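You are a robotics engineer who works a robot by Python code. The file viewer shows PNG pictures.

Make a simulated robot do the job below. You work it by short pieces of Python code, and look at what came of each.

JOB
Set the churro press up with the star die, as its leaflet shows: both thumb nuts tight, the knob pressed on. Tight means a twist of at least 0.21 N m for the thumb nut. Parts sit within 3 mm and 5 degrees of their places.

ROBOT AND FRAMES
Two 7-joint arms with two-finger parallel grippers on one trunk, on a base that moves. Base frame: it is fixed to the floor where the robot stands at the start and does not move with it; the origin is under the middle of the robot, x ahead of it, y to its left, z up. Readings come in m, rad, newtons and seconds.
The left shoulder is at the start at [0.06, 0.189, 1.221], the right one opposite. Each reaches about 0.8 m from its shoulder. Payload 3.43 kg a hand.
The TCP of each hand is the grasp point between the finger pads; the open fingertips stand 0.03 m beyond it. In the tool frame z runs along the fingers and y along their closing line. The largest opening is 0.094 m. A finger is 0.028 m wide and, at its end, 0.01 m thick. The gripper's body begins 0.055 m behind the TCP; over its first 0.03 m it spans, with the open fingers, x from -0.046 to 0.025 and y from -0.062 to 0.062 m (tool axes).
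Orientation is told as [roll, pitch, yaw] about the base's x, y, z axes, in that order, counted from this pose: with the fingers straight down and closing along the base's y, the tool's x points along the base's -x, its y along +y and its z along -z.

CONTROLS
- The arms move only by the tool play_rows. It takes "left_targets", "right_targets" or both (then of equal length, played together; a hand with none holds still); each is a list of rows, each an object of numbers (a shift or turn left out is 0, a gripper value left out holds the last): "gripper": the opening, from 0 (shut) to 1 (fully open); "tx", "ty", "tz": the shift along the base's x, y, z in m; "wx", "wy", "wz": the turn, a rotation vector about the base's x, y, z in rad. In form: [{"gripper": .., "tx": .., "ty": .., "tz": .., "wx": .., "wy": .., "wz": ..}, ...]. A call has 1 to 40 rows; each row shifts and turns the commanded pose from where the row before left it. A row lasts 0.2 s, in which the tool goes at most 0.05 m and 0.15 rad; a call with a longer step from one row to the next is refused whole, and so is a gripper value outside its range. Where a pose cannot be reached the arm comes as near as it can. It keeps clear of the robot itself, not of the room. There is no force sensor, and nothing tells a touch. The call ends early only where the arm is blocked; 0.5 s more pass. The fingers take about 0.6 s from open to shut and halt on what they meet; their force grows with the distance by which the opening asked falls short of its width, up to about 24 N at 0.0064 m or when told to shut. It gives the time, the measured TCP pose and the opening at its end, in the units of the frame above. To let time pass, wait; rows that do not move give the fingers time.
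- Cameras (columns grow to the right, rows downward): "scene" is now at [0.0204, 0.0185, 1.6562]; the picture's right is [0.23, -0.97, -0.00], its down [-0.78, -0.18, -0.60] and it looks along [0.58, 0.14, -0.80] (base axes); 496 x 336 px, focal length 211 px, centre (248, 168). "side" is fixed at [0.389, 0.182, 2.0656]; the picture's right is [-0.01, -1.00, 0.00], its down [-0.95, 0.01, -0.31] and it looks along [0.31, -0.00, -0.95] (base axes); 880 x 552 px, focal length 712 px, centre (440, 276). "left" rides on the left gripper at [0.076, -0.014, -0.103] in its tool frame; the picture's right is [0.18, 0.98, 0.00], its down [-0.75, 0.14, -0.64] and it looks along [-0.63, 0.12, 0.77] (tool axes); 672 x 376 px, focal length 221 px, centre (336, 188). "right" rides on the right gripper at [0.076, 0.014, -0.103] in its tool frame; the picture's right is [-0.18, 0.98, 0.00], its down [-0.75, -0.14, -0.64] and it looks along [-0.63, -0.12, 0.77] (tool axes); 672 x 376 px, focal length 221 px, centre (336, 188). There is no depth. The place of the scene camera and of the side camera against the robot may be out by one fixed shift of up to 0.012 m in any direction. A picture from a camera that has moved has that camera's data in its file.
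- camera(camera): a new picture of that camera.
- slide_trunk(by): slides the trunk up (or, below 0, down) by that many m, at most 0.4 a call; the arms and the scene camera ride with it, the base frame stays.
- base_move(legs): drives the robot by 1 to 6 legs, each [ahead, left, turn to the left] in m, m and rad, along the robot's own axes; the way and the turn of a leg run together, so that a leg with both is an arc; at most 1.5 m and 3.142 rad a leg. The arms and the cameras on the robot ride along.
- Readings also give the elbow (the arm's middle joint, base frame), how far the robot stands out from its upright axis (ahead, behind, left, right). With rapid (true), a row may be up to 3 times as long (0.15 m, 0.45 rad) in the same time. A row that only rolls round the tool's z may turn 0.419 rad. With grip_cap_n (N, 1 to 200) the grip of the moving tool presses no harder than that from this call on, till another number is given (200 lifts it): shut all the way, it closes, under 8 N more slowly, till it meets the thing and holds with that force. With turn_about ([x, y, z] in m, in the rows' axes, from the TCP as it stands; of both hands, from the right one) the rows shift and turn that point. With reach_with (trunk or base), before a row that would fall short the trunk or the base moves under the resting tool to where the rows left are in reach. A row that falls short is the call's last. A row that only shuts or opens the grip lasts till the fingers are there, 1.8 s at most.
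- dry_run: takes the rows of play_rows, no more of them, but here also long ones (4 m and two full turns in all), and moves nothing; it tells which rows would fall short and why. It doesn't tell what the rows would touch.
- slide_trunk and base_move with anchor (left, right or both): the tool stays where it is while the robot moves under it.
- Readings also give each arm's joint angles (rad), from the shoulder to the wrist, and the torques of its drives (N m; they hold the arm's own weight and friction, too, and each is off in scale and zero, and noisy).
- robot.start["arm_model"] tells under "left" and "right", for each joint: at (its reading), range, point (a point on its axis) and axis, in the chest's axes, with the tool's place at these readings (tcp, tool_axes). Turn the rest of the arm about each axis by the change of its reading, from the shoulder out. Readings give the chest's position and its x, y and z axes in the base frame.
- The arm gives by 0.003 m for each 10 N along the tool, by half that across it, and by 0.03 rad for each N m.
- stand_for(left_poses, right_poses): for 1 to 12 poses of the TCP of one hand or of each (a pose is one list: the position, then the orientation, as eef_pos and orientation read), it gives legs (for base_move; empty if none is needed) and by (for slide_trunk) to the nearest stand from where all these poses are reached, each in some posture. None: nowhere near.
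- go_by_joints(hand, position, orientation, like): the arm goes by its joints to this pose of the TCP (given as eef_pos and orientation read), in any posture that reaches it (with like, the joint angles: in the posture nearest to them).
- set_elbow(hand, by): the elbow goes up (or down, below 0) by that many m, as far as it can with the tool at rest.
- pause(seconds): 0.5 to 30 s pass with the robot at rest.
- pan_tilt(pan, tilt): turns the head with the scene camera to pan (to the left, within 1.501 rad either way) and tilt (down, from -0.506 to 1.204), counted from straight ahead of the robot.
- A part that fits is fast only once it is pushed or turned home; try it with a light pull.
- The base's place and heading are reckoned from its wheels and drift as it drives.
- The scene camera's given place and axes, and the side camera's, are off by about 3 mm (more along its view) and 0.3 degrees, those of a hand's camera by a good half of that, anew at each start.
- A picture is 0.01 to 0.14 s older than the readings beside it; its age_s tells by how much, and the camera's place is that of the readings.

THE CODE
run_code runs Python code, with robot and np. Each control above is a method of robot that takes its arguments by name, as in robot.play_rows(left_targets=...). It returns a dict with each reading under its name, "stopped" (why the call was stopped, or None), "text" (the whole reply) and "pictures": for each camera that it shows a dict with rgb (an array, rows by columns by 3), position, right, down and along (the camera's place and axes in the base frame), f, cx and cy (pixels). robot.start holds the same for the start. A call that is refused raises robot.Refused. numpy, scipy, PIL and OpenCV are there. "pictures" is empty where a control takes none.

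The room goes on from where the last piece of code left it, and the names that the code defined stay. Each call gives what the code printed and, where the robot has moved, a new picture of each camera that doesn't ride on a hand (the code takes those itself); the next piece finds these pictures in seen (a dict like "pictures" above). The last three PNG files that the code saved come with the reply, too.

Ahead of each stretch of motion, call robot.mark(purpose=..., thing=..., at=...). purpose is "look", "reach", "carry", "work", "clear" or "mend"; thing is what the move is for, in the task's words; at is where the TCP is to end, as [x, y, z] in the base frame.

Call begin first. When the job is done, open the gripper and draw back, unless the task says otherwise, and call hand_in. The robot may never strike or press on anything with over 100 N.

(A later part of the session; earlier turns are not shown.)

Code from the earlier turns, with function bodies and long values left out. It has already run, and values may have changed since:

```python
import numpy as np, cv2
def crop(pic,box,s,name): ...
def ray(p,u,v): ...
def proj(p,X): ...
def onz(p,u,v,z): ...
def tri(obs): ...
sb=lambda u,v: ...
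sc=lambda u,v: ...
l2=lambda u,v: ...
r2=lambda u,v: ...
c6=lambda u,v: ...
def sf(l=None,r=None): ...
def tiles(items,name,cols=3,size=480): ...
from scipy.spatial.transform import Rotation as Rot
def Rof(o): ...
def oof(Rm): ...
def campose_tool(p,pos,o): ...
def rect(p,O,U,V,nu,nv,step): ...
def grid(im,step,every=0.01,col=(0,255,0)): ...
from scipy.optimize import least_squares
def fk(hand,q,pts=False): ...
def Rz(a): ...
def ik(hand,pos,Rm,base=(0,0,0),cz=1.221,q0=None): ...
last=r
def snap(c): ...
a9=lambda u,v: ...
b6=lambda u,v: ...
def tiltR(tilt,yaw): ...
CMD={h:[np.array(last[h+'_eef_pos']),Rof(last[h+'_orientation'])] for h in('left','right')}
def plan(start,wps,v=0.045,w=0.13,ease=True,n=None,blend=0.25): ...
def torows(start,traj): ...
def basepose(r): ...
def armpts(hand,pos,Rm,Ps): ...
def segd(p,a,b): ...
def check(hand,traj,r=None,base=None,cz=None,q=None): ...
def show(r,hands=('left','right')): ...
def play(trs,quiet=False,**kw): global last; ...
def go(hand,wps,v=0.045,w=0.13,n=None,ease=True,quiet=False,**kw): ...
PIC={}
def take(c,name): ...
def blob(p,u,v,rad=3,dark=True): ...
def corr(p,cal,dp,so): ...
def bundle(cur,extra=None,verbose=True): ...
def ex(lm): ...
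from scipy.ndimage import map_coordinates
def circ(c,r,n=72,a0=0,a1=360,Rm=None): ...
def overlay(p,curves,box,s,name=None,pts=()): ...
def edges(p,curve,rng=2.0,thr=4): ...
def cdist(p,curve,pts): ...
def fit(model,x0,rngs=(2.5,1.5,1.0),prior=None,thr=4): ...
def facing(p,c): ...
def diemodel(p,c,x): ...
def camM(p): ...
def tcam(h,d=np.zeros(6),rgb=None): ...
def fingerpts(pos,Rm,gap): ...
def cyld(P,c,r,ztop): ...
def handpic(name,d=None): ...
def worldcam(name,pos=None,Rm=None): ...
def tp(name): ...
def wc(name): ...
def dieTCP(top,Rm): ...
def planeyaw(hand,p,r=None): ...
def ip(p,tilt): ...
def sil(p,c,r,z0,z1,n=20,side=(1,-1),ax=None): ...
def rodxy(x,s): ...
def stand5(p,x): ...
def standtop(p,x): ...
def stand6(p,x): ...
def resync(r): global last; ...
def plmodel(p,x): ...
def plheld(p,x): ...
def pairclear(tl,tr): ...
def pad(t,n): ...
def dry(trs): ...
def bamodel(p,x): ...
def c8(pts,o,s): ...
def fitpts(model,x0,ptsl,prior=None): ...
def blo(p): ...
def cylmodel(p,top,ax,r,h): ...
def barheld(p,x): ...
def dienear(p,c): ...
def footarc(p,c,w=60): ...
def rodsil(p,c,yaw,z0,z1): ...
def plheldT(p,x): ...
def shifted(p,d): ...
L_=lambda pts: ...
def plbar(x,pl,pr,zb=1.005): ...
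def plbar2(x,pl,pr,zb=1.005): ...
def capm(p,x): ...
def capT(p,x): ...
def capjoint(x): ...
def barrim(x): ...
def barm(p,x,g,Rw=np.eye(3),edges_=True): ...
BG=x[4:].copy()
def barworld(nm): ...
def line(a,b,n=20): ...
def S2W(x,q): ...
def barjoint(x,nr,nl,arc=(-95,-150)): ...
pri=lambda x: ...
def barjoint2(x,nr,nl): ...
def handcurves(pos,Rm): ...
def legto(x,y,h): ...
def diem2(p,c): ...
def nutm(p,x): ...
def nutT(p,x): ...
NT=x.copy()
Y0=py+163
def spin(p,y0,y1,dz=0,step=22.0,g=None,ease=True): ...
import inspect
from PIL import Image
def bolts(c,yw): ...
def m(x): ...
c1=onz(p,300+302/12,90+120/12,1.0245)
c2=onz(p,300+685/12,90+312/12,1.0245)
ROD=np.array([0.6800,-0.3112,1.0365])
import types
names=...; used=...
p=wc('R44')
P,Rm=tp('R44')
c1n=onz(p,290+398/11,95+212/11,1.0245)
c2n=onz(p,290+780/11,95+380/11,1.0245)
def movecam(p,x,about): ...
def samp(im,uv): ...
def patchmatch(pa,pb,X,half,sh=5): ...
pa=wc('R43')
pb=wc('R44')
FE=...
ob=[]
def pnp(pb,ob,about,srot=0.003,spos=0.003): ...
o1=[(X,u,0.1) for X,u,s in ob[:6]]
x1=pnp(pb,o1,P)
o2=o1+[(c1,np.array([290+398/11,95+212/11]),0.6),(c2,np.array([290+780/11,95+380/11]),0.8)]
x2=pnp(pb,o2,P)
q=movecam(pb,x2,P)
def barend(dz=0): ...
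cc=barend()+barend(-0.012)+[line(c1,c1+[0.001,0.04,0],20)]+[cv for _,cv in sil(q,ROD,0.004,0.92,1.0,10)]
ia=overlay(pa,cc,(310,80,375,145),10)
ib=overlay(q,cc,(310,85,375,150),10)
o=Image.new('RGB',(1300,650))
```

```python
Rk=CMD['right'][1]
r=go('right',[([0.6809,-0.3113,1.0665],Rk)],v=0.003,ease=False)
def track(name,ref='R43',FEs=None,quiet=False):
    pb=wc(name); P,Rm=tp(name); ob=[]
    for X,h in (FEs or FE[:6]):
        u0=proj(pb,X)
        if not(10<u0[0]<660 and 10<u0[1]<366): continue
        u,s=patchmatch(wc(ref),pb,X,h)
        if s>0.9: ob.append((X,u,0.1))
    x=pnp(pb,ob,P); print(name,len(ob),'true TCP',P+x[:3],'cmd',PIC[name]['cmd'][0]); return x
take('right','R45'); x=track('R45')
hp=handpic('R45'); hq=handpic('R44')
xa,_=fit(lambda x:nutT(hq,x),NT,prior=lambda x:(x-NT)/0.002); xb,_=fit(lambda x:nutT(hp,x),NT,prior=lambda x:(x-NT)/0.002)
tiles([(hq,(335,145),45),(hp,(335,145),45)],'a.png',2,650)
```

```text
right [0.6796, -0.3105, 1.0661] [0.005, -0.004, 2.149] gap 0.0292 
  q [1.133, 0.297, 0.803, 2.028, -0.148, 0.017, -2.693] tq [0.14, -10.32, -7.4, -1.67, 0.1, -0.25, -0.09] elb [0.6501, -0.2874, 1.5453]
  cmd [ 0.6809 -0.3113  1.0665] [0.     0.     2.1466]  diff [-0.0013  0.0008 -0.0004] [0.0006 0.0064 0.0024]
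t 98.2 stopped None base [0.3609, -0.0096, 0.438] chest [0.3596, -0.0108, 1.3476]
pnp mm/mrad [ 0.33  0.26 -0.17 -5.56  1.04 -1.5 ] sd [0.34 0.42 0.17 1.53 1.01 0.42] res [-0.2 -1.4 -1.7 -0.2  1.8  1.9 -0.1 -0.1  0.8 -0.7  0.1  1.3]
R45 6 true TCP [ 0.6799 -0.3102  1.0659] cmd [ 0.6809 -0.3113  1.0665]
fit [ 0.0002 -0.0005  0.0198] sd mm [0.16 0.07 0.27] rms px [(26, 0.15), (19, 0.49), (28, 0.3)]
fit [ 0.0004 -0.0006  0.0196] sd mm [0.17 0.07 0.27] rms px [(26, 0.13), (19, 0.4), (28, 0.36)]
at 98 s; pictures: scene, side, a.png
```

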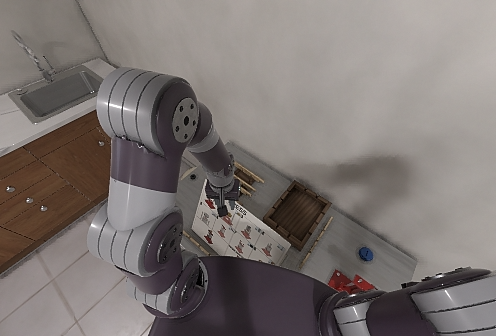

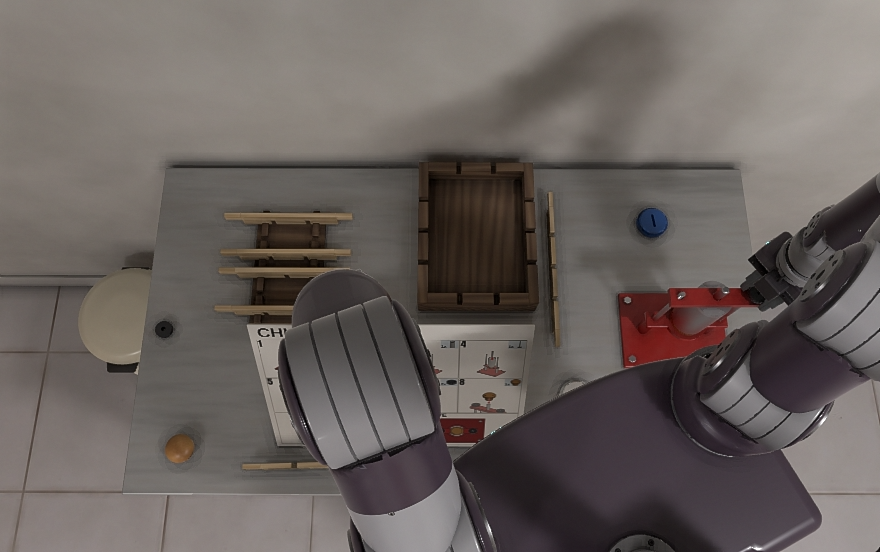

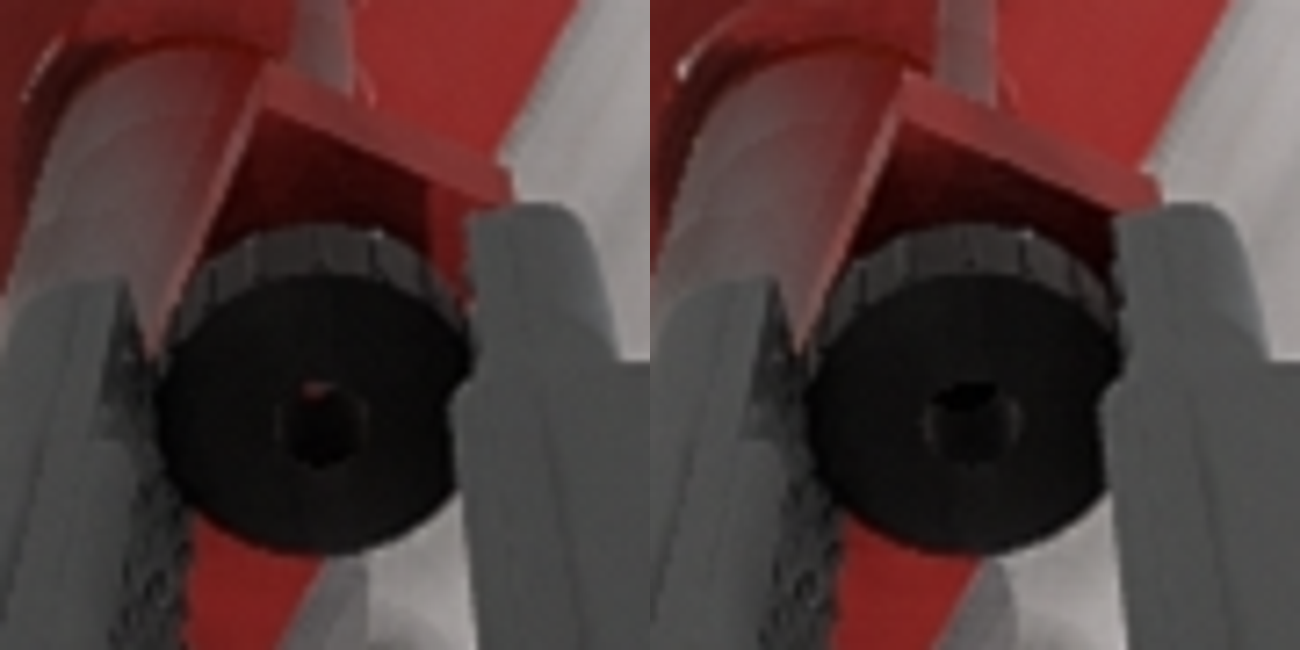

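```python
r=go('right',[([0.6807,-0.3111,1.0605],Rk)],v=0.003,ease=False)
take('right','R46'); x=track('R46')
hp=handpic('R46')
xb,_=fit(lambda x:nutT(hp,x),NT,prior=lambda x:(x-NT)/0.002)
tiles([(handpic('R45'),(335,145),45),(hp,(335,145),45)],'a.png',2,650)
```

```text
right [0.6808, -0.3104, 1.0633] [0.005, 0.003, 2.151] gap 0.0293 
  q [1.129, 0.272, 0.853, 1.993, -0.168, 0.023, -2.672] tq [1.22, -6.64, -4.73, 0.14, 0.14, 0.36, -0.09] elb [0.6451, -0.2822, 1.5386]
  cmd [ 0.6807 -0.3111  1.0605] [0.     0.     2.1466]  diff [0.0001 0.0007 0.0028] [-0.0052  0.0025  0.0044]
t 99.1 stopped None base [0.361, -0.0097, 0.438] chest [0.3607, -0.0094, 1.3501]
pnp mm/mrad [-0.77  0.27  0.21 -1.34  1.19 -2.17] sd [0.28 0.31 0.16 1.16 0.87 0.34] res [-0.3 -0.1 -0.5  0.2  1.6  1.2 -0.  -0.7 -0.  -0.3  0.1  0.1]
R46 6 true TCP [ 0.68   -0.3101  1.0635] cmd [ 0.6807 -0.3111  1.0605]
fit [-0.0003 -0.0005  0.0201] sd mm [0.17 0.07 0.27] rms px [(26, 0.15), (17, 0.52), (28, 0.34)]
at 99 s; pictures: scene, side, a.png
```

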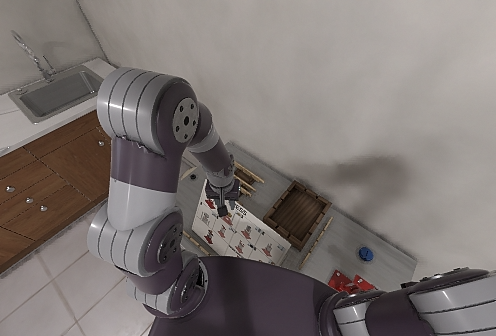

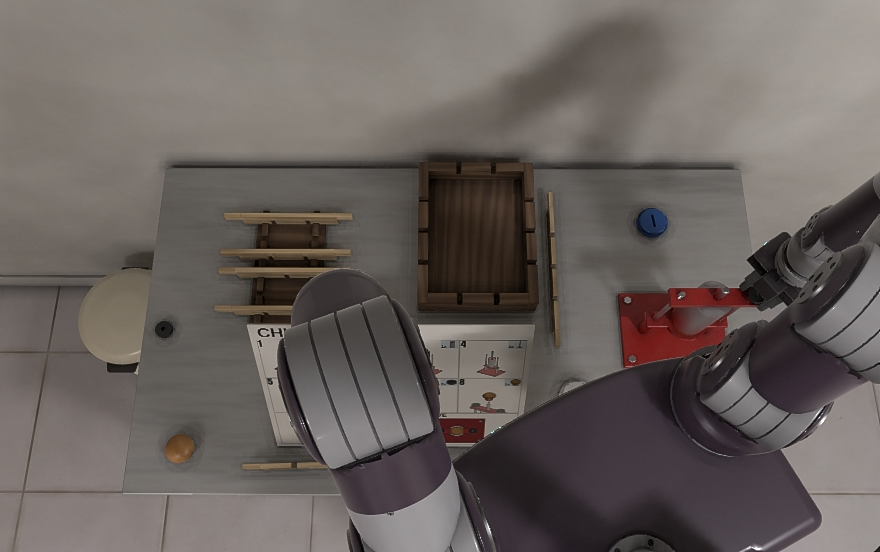

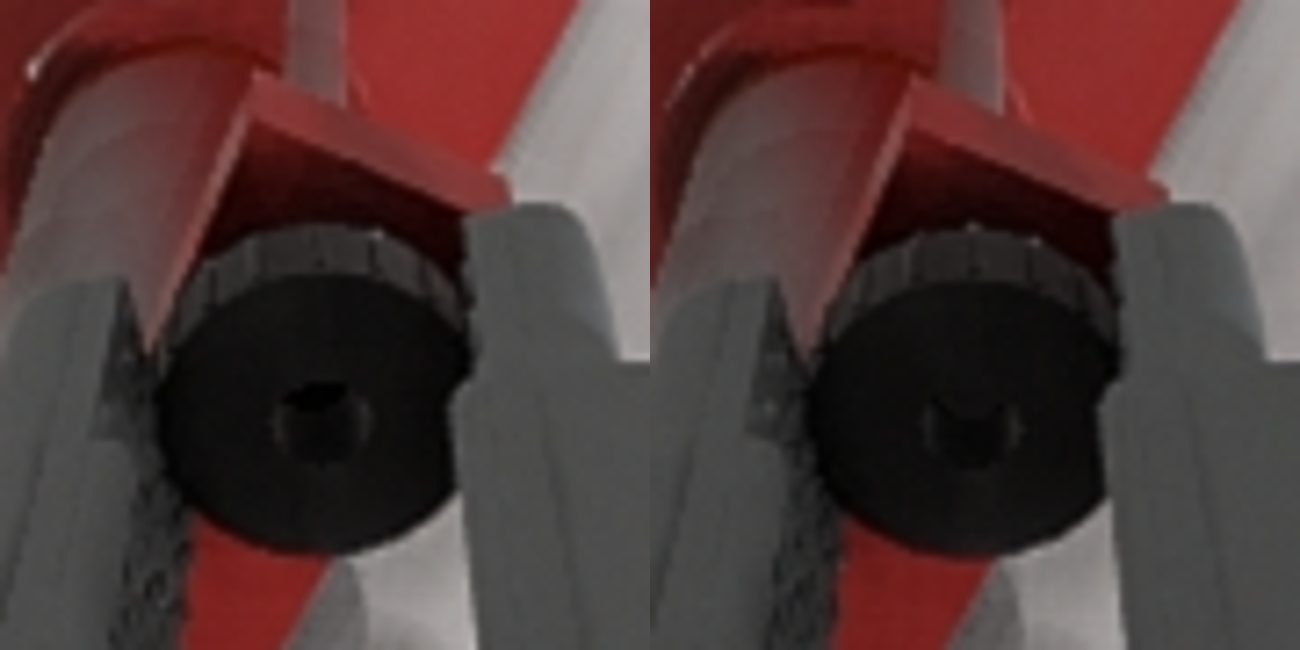

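```python
pc=CMD['right'][0].copy()
for tot in (320,345,400,500):
    print(tot); d=robot.dry_run(right_targets=torows(CMD['right'],spin(pc,Y0,Y0-tot,-0.0005)))['text']; print(d[:600])
print(robot.start['arm_model']['right'])
```

```text
320
every row is in reach
345
every row is in reach
400
every row is in reach
500
every row is in reach
{'at': [-0.21537, -0.00646, -0.02723, 2.21517, 0.0, 0.95993, 0.21537], 'range': [[-2.25147, 2.25147], [-0.31416, 2.70526], [-0.45379, 1.65806], [0.03491, 2.56563], [-2.86234, 2.86234], [-2.00713, 0.95993], [-3.00197, 3.00197]], 'point': [[0.0591, -0.1889, -0.0996], [0.059, -0.1889, 0.0004], [0.0579, -0.1891, 0.1592], [0.0864, -0.1829, 0.3191], [0.1751, -0.1635, 0.2979], [0.3224, -0.1313, 0.1926], [0.3224, -0.1313, 0.1226]], 'axis': [[0.0008, 0.0001, -1.0], [-0.2138, 0.9769, -0.0001], [-0.2138, 0.9769, -0.0001], [-0.2138, 0.9769, -0.0001], [0.8008, 0.1752, -0.5728], [-0.2138, 0.9769, -0.0001], [0.0009, 0.0001, -1.0]], 'slides': [False, False, False, False, False, False, False], 'tcp': [0.3226, -0.1312, -0.0124], 'tool_axes': [[-1.0, 0.0, -0.0009], [0.0, 1.0, 0.0001], [0.0009, 0.0001, -1.0]]}
at 99 s; pictures: scene, side
```

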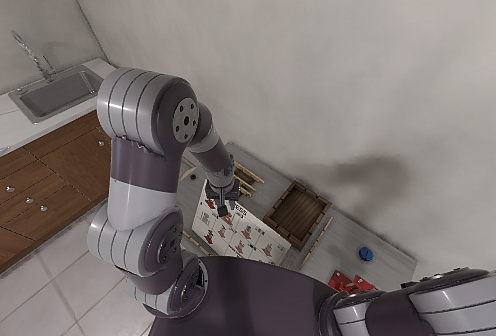

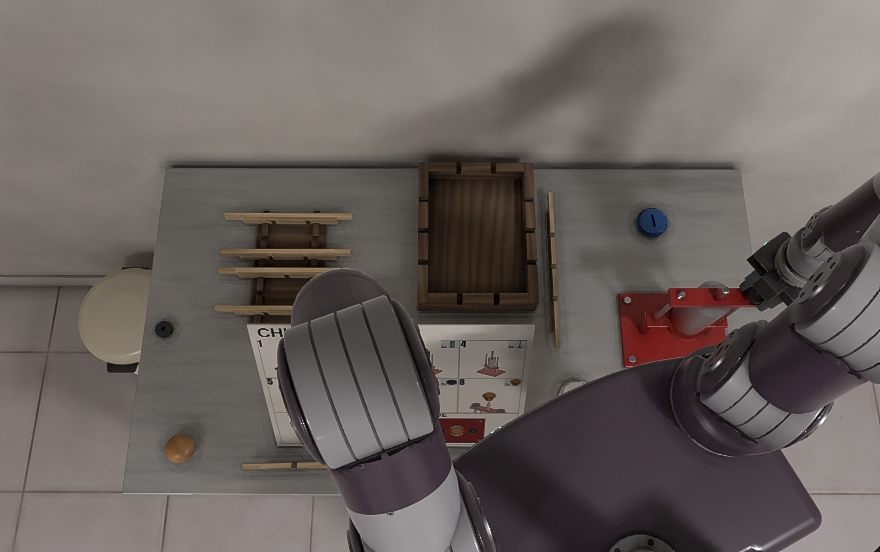

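```python
robot.mark(purpose='work',thing='thumb nut',at=[0.6807,-0.3111,1.059])
r=play({'right':spin(pc,Y0,Y0-360,-0.0005)})
take('right','R47'); x=track('R47')
hp=handpic('R47')
xb,_=fit(lambda x:nutT(hp,x),NT,prior=lambda x:(x-NT)/0.002)
tiles([(handpic('R46'),(335,145),45),(hp,(335,145),45)],'a.png',2,650)
```

```text
right [0.6815, -0.31, 1.0627] [-0.003, 0.002, 2.15] gap 0.0289 
  q [1.136, 0.293, 0.866, 1.976, 1.061, 0.005, 2.377] tq [0.86, -8.88, -4.99, -0.76, 0.11, -0.62, -0.02] elb [0.649, -0.2855, 1.5372]
  cmd [ 0.6807 -0.3111  1.06  ] [0.     0.     2.1466]  diff [0.0008 0.0011 0.0027] [-0.     -0.0036  0.0034]
t 103.0 stopped None base [0.361, -0.0096, 0.438] chest [0.3592, -0.0098, 1.3531]
pnp mm/mrad [-1.39 -0.34 -1.02 -1.53  1.04  1.84] sd [0.28 0.31 0.15 1.14 0.85 0.35] res [-0.4 -0.  -0.4  0.4  1.1  0.7 -0.  -0.8  0.3 -0.2  0.  -0.1]
R47 6 true TCP [ 0.6801 -0.3103  1.0617] cmd [ 0.6807 -0.3111  1.06  ]
fit [-0.0003 -0.0002  0.0196] sd mm [0.15 0.07 0.25] rms px [(25, 0.13), (16, 0.46), (28, 0.15)]
at 103 s; pictures: scene, side, a.png
```

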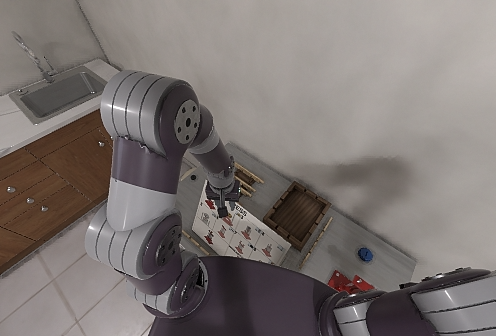

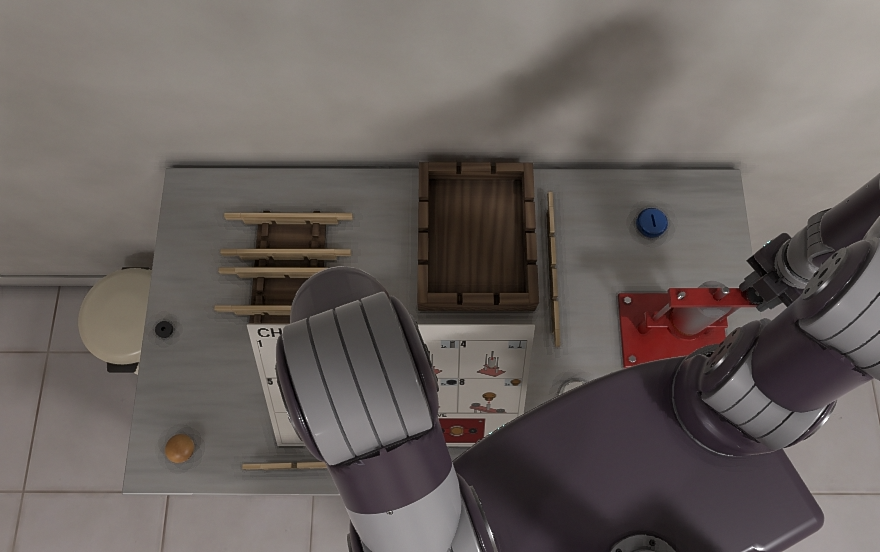

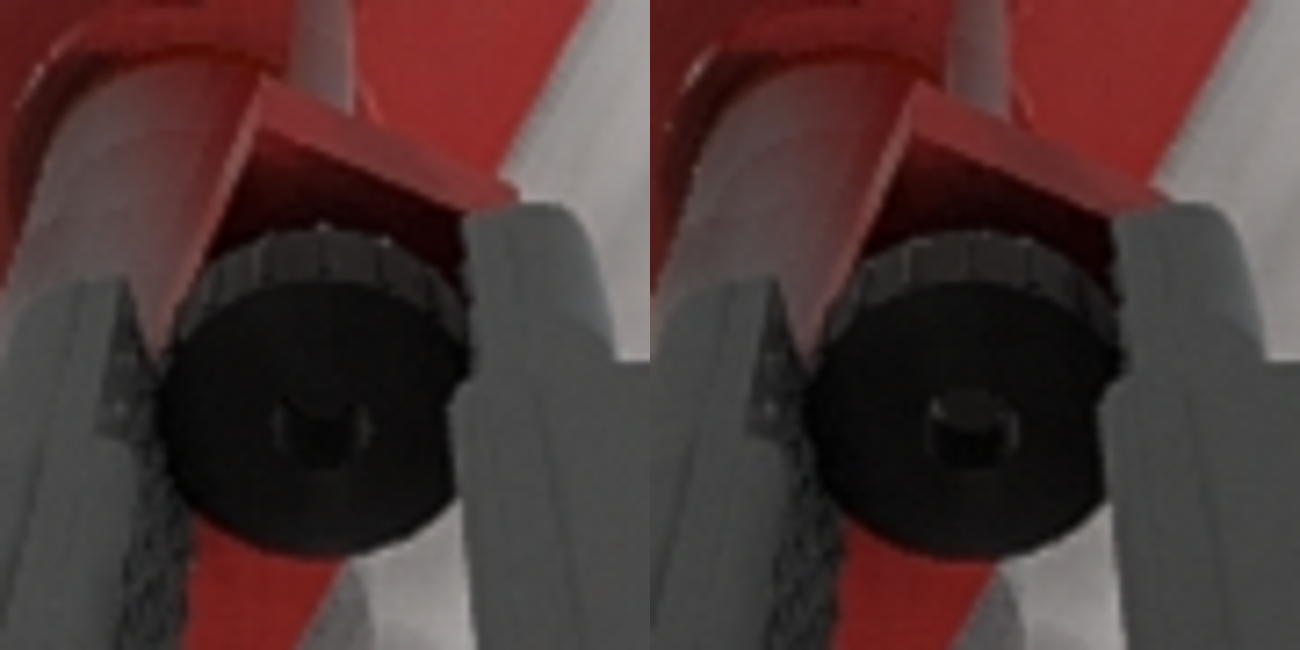

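```python
pc=CMD['right'][0].copy(); Yc=Y0-360
for tot in (110,125,135,145):
    d=robot.dry_run(right_targets=torows(CMD['right'],spin(pc,Yc,Yc-tot,-0.0005)))['text']; print(tot,d[:300])
for tot in (400,450,500,530):
    d=robot.dry_run(right_targets=torows(CMD['right'],spin(pc,Yc,Yc+tot,0)))['text']; print('back',tot,d[:300])
```

```text
110 every row is in reach
125 every row is in reach
135 every row is in reach
145 right hand would fall short: row 8 (row 8: joint 5, 7 at its end (1 is at the shoulder); short by 0.001 m and 0.087 rad; another posture of the arm reaches the last pose; with reach_with the robot looks for a place from which the rows are in reach)
back 400 every row is in reach
back 450 every row is in reach
back 500 every row is in reach
back 530 every row is in reach
at 103 s; pictures: scene, side
```

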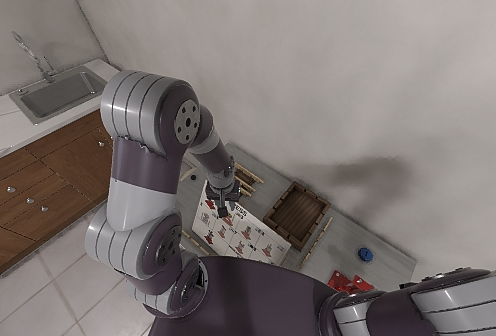

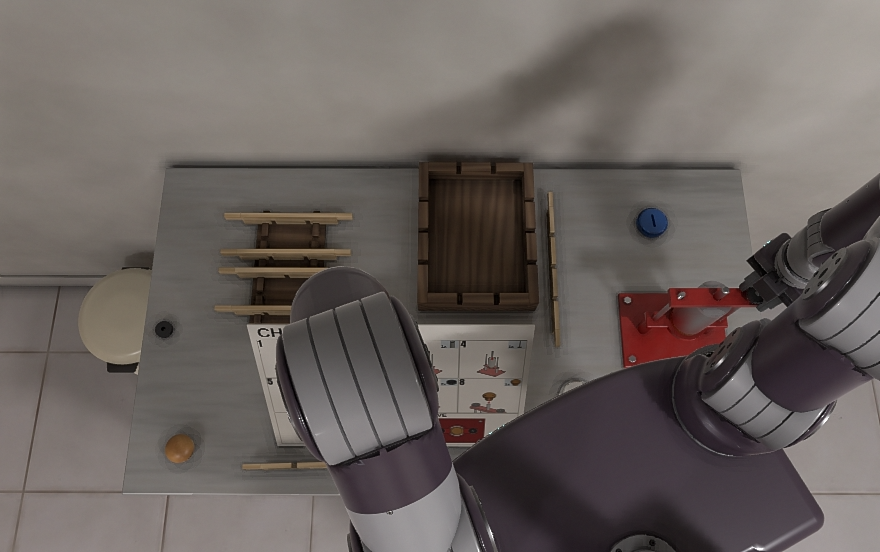

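```python
r=play({'right':spin(pc,Yc,Yc-125,-0.0003)}); Yc-=125
take('right','R48')
pc=CMD['right'][0].copy()
for tot in (600,630,650):
    d=robot.dry_run(right_targets=torows(CMD['right'],spin(pc,Yc,Yc+tot,0)))['text']; print('back',tot,d[:300])
hp=handpic('R48')
xb,_=fit(lambda x:nutT(hp,x),NT,prior=lambda x:(x-NT)/0.002)
crop(hp,(200,60,470,230),4,'a.png')
```

```text
right [0.6812, -0.3099, 1.0622] [-0.004, -0.008, -0.025] gap 0.0289 
  q [1.14, 0.3, 0.86, 1.983, 2.578, 0.01, 3.032] tq [1.75, -9.29, -5.33, -0.7, 0.08, -0.68, -0.07] elb [0.6511, -0.2888, 1.5362]
  cmd [ 0.6807 -0.3111  1.0597] [ 0.     0.    -0.035]  diff [0.0005 0.0012 0.0025] [-0.0042 -0.0079  0.01  ]
t 104.7 stopped None base [0.3609, -0.0096, 0.438] chest [0.3605, -0.0106, 1.3543]
back 600 every row is in reach
back 630 every row is in reach
back 650 every row is in reach
fit [-0.0005 -0.0004  0.0199] sd mm [0.15 0.01 0.23] rms px [(26, 0.19), (17, 0.41), (30, 0.35)]
at 105 s; pictures: scene, side, a.png
```

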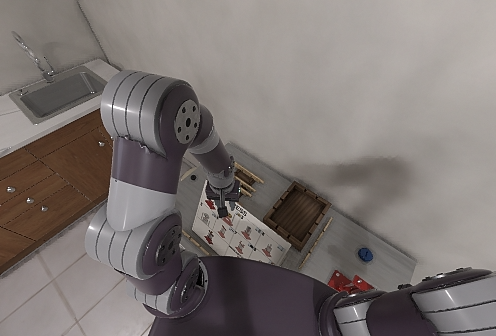

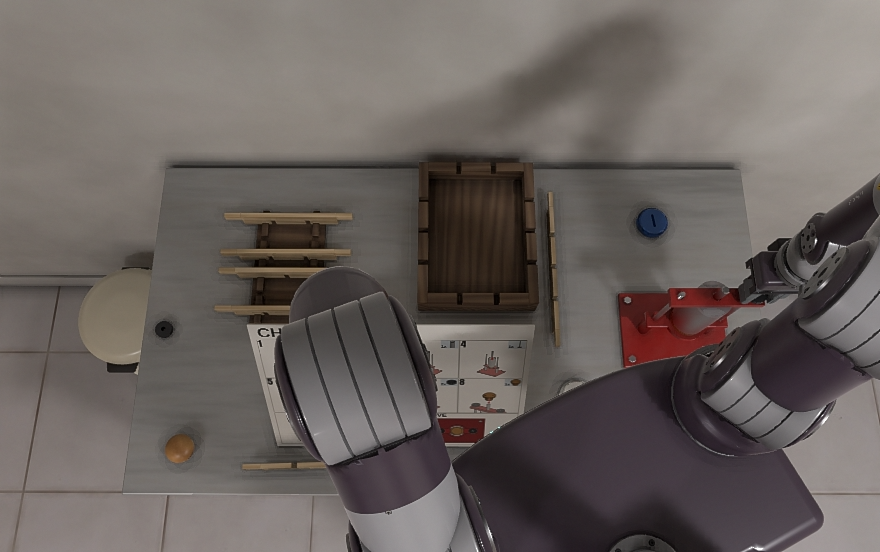

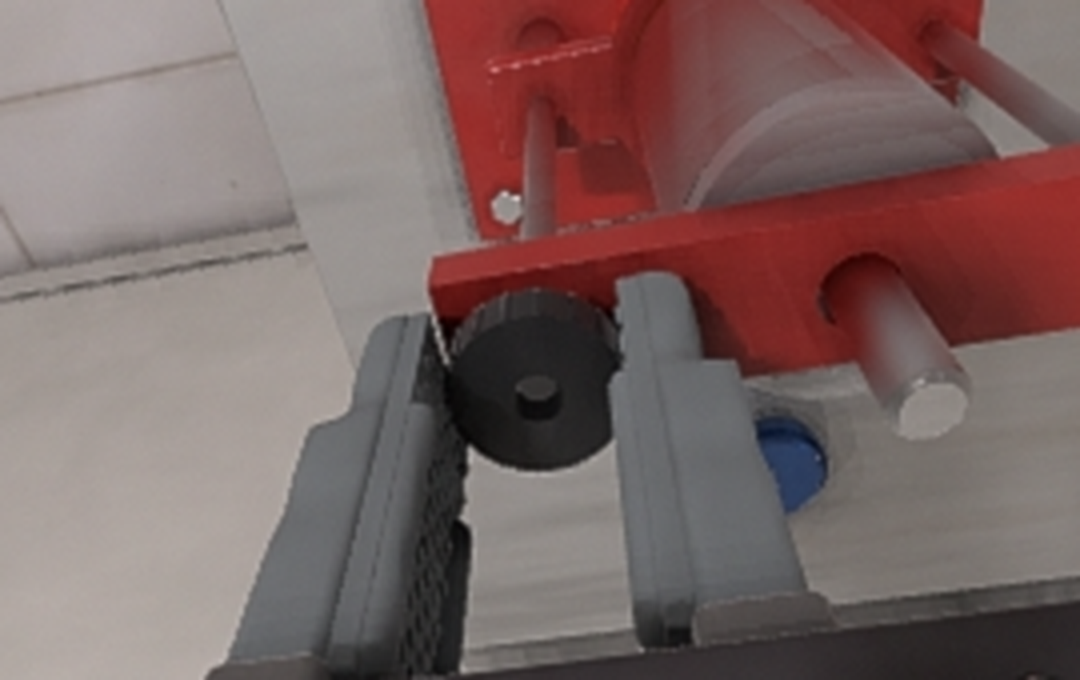

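```python
GO=0.040/0.094
pc=np.array([0.6804,-0.3107,1.0605])
robot.mark(purpose='work',thing='thumb nut',at=[0.6804,-0.3107,1.059])
tr=[(pc,CMD['right'][1],GO)]+spin(pc,Yc,Yc+640,0,step=23.5)
print(len(tr))
if dry({'right':tr}):
    r=play({'right':tr}); Yc+=640
    take('right','R49'); hp=handpic('R49')
    xb,_=fit(lambda x:nutT(hp,x),NT,prior=lambda x:(x-NT)/0.003)
    overlay(hp,[cv for _,cv in nutT(hp,xb)],(270,90,410,200),7,'a.png')
```

```text
30
every row is in reach
right [0.6793, -0.3085, 1.0605] [-0.003, -0.004, -1.426] gap 0.04 
  q [1.127, 0.325, 0.82, 2.011, -2.88, 0.016, -2.665] tq [0.59, -9.95, -6.41, -1.52, 0.12, 0.03, -0.03] elb [0.6572, -0.2903, 1.5373]
  cmd [ 0.6804 -0.3107  1.0605] [ 0.      0.     -1.4313]  diff [-0.0011  0.0022  0.    ] [-0.0044  0.0024  0.0053]
t 111.4 stopped None base [0.3609, -0.0097, 0.438] chest [0.3594, -0.0114, 1.3522]
fit [-0.0008  0.0008  0.0191] sd mm [0.17 0.06 0.25] rms px [(30, 0.09), (20, 0.5), (23, 0.32)]
at 111 s; pictures: scene, side, a.png
```

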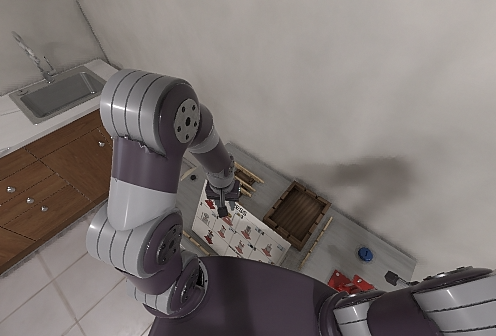

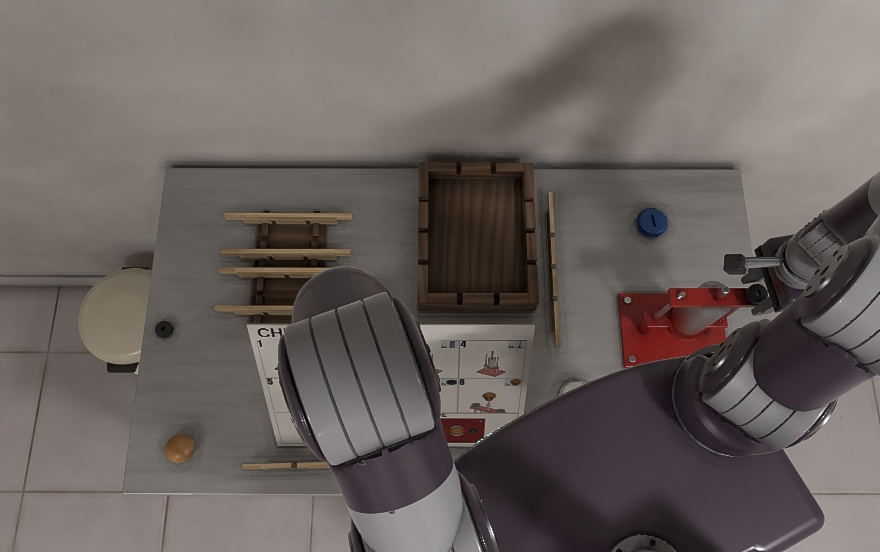

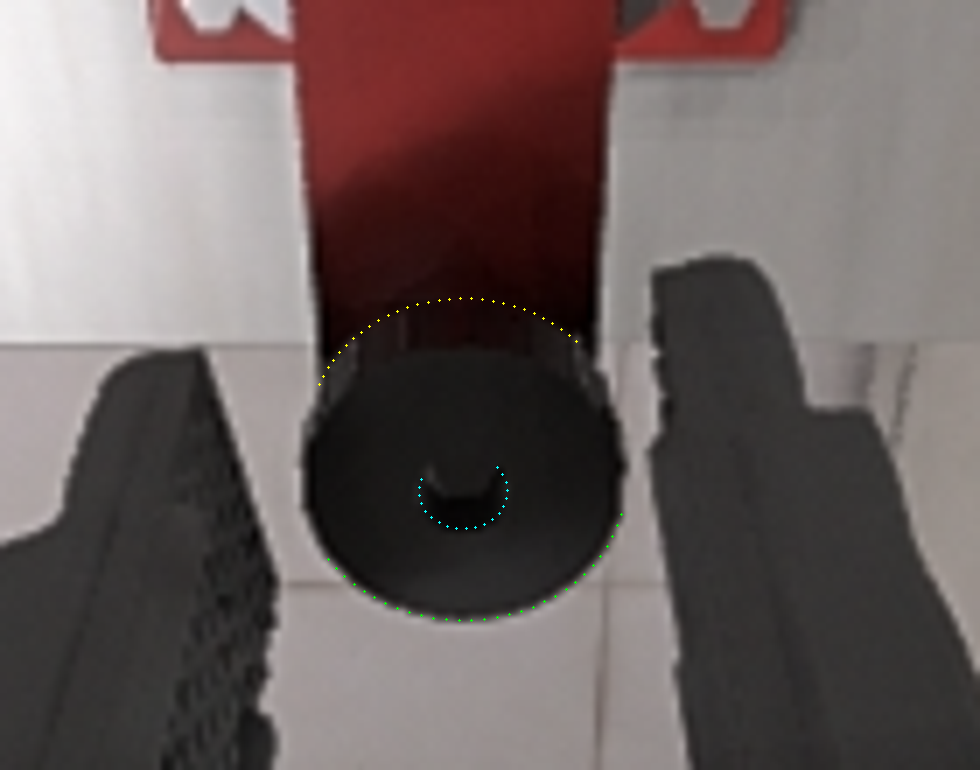

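```python
pc=pc+[0.0011,-0.0005,0.0]
tr=[(pc,CMD['right'][1],0.0)]+spin(pc,Yc,Yc-360,-0.0014,step=23.5)
tr=[(pc,CMD['right'][1],None),(pc,CMD['right'][1],0.0)]+spin(pc,Yc,Yc-360,-0.0014,step=23.5)
r=play({'right':tr}); Yc-=360; pc=CMD['right'][0].copy()
take('right','R50'); hp=handpic('R50')
xb,_=fit(lambda x:nutT(hp,x),NT,prior=lambda x:(x-NT)/0.003)
tiles([(handpic('R49'),(335,140),50),(hp,(335,140),50)],'a.png',2,650)
pa=wc('R49'); Image.fromarray(pa['rgb']).resize((1344,752),Image.LANCZOS).save('b.png')
```

```text
right [0.6809, -0.3113, 1.0593] [-0.001, 0.007, -1.434] gap 0.028 
  q [1.136, 0.297, 0.866, 1.97, 0.255, 0.012, 0.485] tq [1.5, -11.1, -7.86, -1.57, 0.06, -0.28, -0.02] elb [0.6497, -0.289, 1.5366]
  cmd [ 0.6815 -0.3112  1.0591] [ 0.      0.     -1.4313]  diff [-0.0006 -0.0001  0.0002] [ 0.0068  0.002  -0.0027]
t 115.8 stopped None base [0.3609, -0.0097, 0.438] chest [0.3611, -0.0105, 1.3519]
fit [ 0.0006 -0.0005  0.0186] sd mm [0.18 0.07 0.29] rms px [(26, 0.24), (18, 0.51), (26, 0.35)]
at 116 s; pictures: scene, side, a.png, b.png
```

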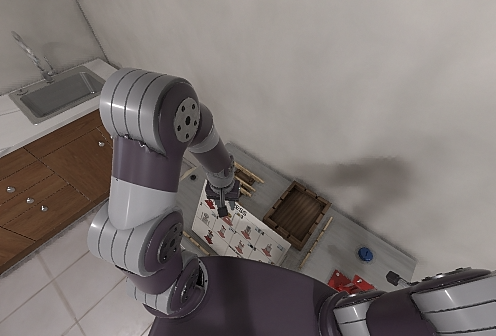

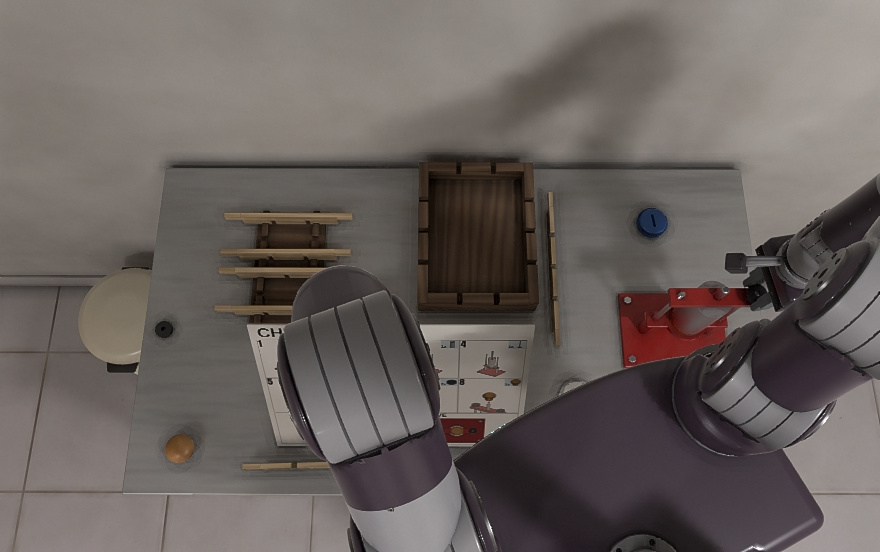

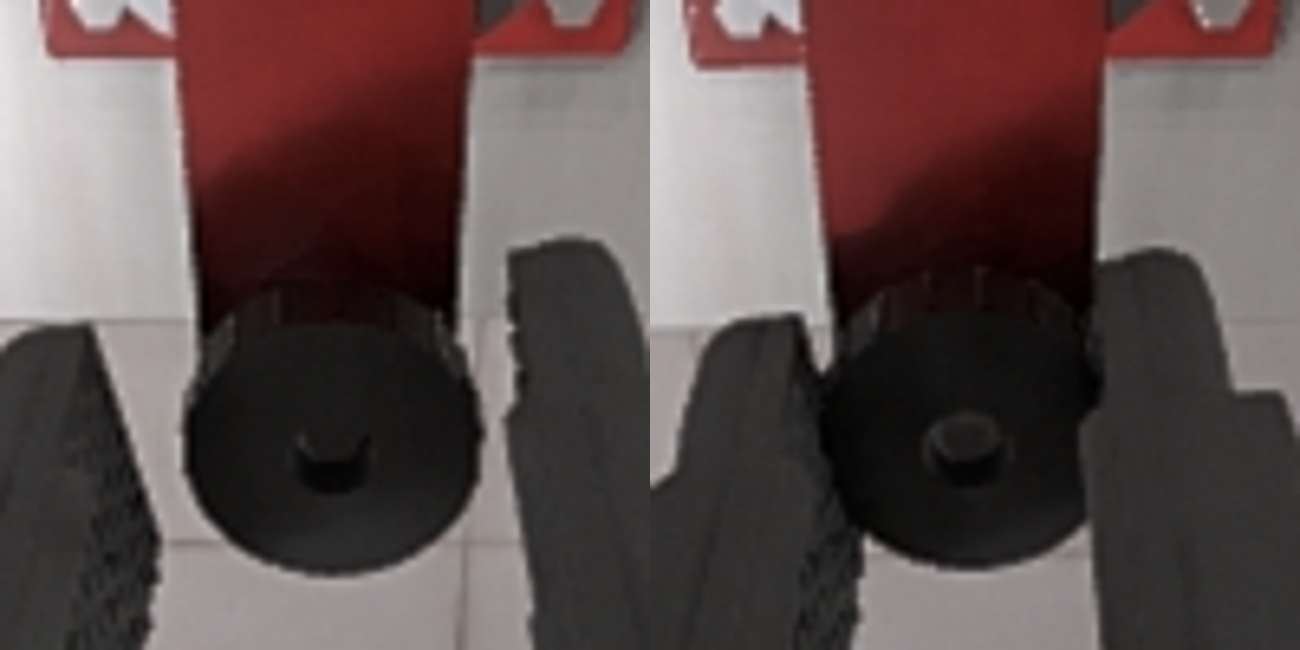

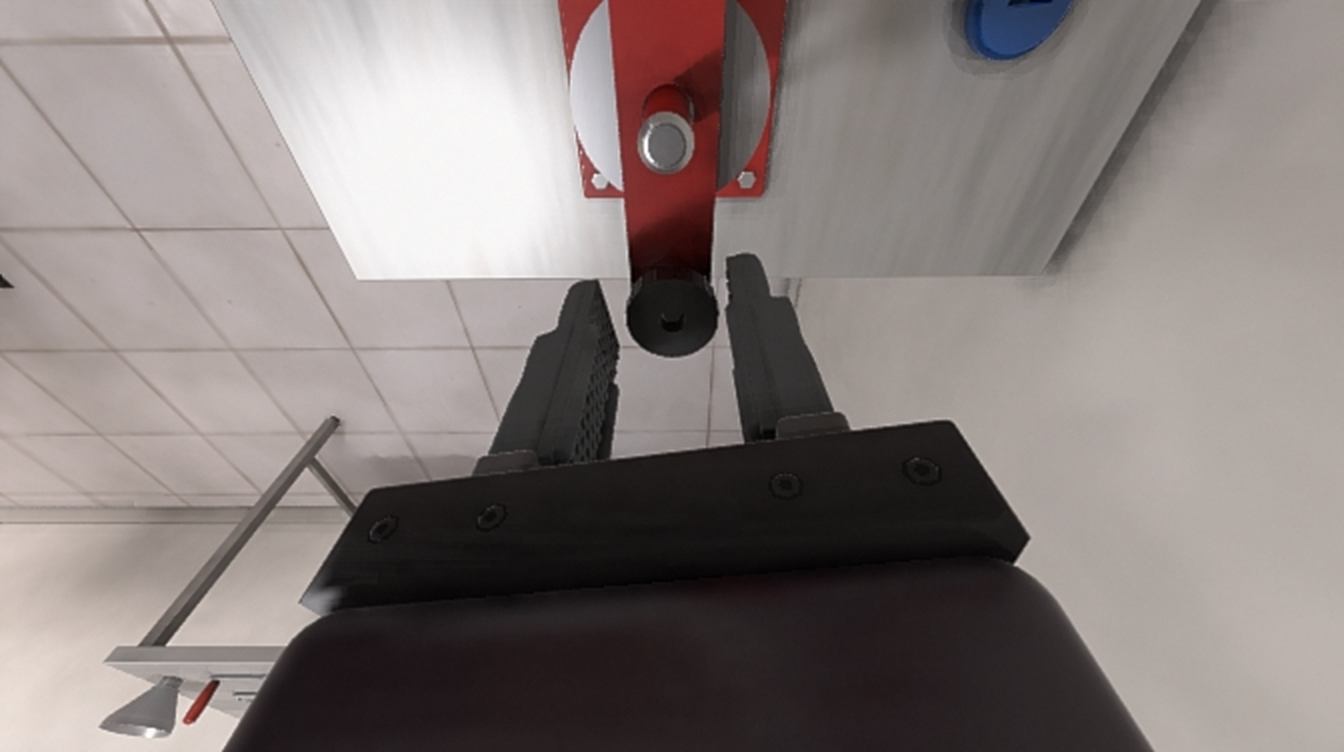

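```python
pa=wc('R49'); pb=wc('R50'); P,Rm=tp('R50')
FE2=[(onz(pa,300,90.5,0.8125),0.008),(onz(pa,373,90,0.8125),0.01),(onz(pa,333,72,1.061),0.005),(onz(pa,178.5,139,0.8005),0.02),(onz(pa,521,137,0.8005),0.02),(onz(pa,503,24,0.8145),0.015)]
ob=[]
for X,h in FE2:
    u,s=patchmatch(pa,pb,X,h); ob.append((X,u,0.1)); print(np.round(X,4),np.round(u-proj(pb,X),2),round(s,3))
x=pnp(pb,ob,P); qb=movecam(pb,x,P); print(P+x[:3])
def nutW(p,c):
    f=facing(p,c); return [(p,circ(c,0.015,30,f+180-50,f+180+50))]
ca,_=fit(lambda x:nutW(pa,x),[0.6806,-0.3103,1.0414],prior=lambda x:(x[2]-1.0414)/0.0001)
cb,_=fit(lambda x:nutW(qb,x),ca,prior=lambda x:(x[:2]-ca[:2])/0.00003)
print('dz',cb[2]-ca[2])
for nm in['R48','R49','R50']:
    g=PIC[nm]['rgb'].astype(float).mean(2); print(nm); 
    print(np.round(g[150:168,333:337].mean(1)).astype(int))
def boost(a): return np.clip((a.astype(float)-8)*4,0,255).astype(np.uint8)
tiles([(boost(PIC[n]['rgb']),(335,159),12) for n in['R47','R48','R49','R50']],'a.png',4,360)
```

```text
[ 0.6239 -0.3313  0.8125] [0.15 0.67] 0.985
[ 0.734  -0.3346  0.8125] [0.27 0.41] 0.934
[ 0.6811 -0.2529  1.061 ] [0.69 4.27] 0.99
[ 0.3899 -0.41    0.8005] [0.42 0.52] 0.999
[ 1.0054 -0.4282  0.8005] [0.11 0.22] 0.992
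[ 0.8923 -0.2603  0.8145] [-0.21  0.16] 0.992
pnp mm/mrad [-0.28  1.47 -0.3  -3.19 -0.52 -1.58] sd [0.05 0.05 0.18 0.41 0.4  0.54] res [ 0.3 -0.8 -1.5  0.4 -0.1 -0.1  0.1  0.6 -0.4 -2.3  3.1  2. ]
[ 0.6806 -0.3098  1.059 ]
fit [ 0.6802 -0.3093  1.0414] sd mm [0.1 0.1 0.1] rms px [(30, 0.08)]
fit [ 0.6802 -0.3093  1.0402] sd mm [0.03 0.03 0.08] rms px [(30, 0.12)]
dz -0.0012358908701310956
R48
[37 37 37 37 52 53 52 51 53 53 20 12 14 15 16 36 43 41]
R49
[26 26 26 26 26 25 25 24 25 26 24  6  5  7  7 11 30 32]
R50
[18 17 18 28 40 32 28 28 27 28 17  5  5  6 11 24 24 22]
at 116 s; pictures: a.png
```

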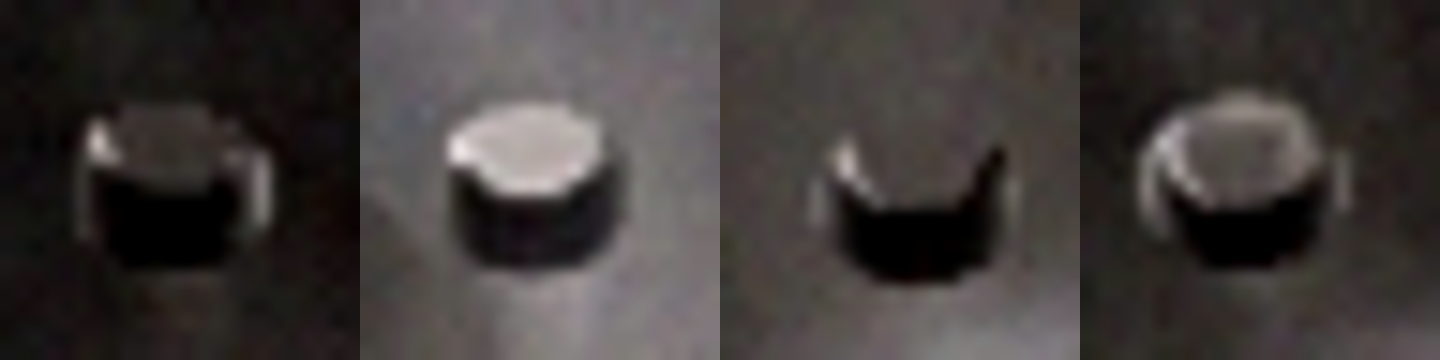

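```python
def tq7(h,r=None):
    r=r or last; k=[k for k in r if k.startswith(h) and 'torque' in k][0]; return np.array(r[k])
for i in range(2):
    tr=spin(pc,Yc,Yc-140,-0.0005,step=23.5)
    r=play({'right':tr}); Yc-=140; pc=CMD['right'][0].copy()
    take('right','R5%d'%(1+i)); t=tq7('right')
    if abs(t[6]+0.04)>0.15: break
tiles([(boost(PIC[n]['rgb']),(335,150),36) for n in['R50','R51','R52'] if n in PIC],'a.png',3,480)
```

```text
right [0.6804, -0.3095, 1.059] [0.0, -0.003, 2.394] gap 0.0275 
  q [1.131, 0.312, 0.846, 1.984, 1.496, 0.0, 1.702] tq [0.4, -11.13, -8.03, -2.43, 0.09, -0.69, -0.02] elb [0.653, -0.2879, 1.5329]
  cmd [ 0.6815 -0.3112  1.0586] [0.     0.     2.4084]  diff [-0.0011  0.0017  0.0004] [ 0.002   0.0022 -0.0144]
t 117.7 stopped None base [0.361, -0.0096, 0.438] chest [0.3589, -0.009, 1.3513]
right [0.6814, -0.3094, 1.0584] [-0.004, -0.003, -0.042] gap 0.0271 
  q [1.131, 0.286, 0.885, 1.965, 2.726, 0.0, 2.909] tq [0.85, -9.82, -7.03, -0.85, 0.09, -0.55, -0.02] elb [0.65, -0.2848, 1.5329]
  cmd [ 0.6815 -0.3112  1.0581] [ 0.     0.    -0.035]  diff [-0.0001  0.0018  0.0003] [-0.0041 -0.0028 -0.007 ]
t 119.4 stopped None base [0.361, -0.0097, 0.438] chest [0.3607, -0.0101, 1.351]
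at 119 s; pictures: scene, side, a.png
```

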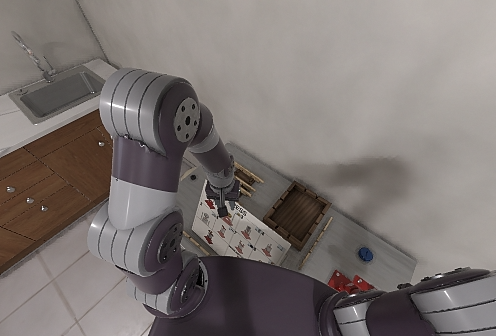

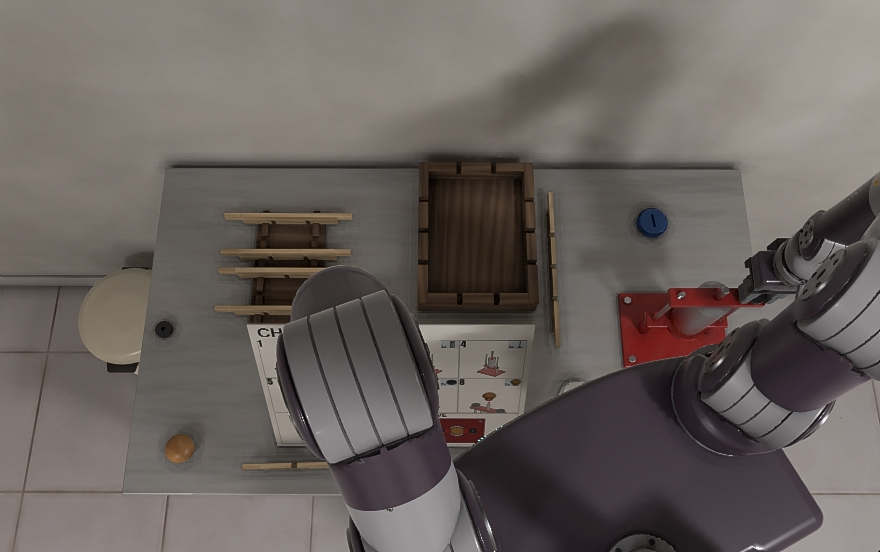

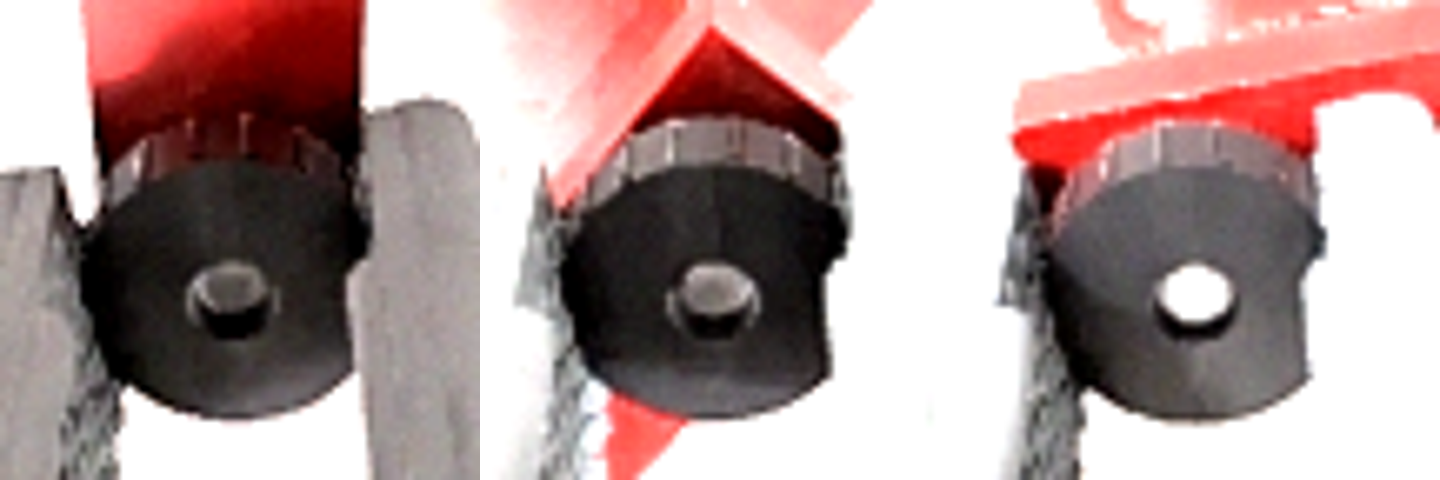

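```python
def boost2(a,k=2.5): return np.clip((a.astype(float)-5)*k,0,255).astype(np.uint8)
tiles([(boost2(PIC[n]['rgb']),(335,159),12) for n in['R48','R52']]+[(boost2(PIC[n]['rgb']),(335,150),32) for n in['R48','R52']],'a.png',2,600)
for nm in['R48','R52']:
    g=PIC[nm]['rgb'].astype(float).mean(2); print(nm,np.round(g[150:168,333:337].mean(1)).astype(int))
    hp=handpic(nm); xb,_=fit(lambda x:nutT(hp,x),NT,prior=lambda x:(x-NT)/0.003)
```

```text
R48 [37 37 37 37 52 53 52 51 53 53 20 12 14 15 16 36 43 41]
fit [-0.0005 -0.0004  0.0199] sd mm [0.15 0.01 0.24] rms px [(26, 0.19), (17, 0.41), (30, 0.35)]
R52 [33 34 32 39 85 95 86 82 82 84 87 81 28  9 15 32 38 37]
fit [ 0.0002 -0.0005  0.0187] sd mm [0.15 0.07 0.26] rms px [(27, 0.27), (13, 0.37), (30, 0.2)]
at 119 s; pictures: a.png
```

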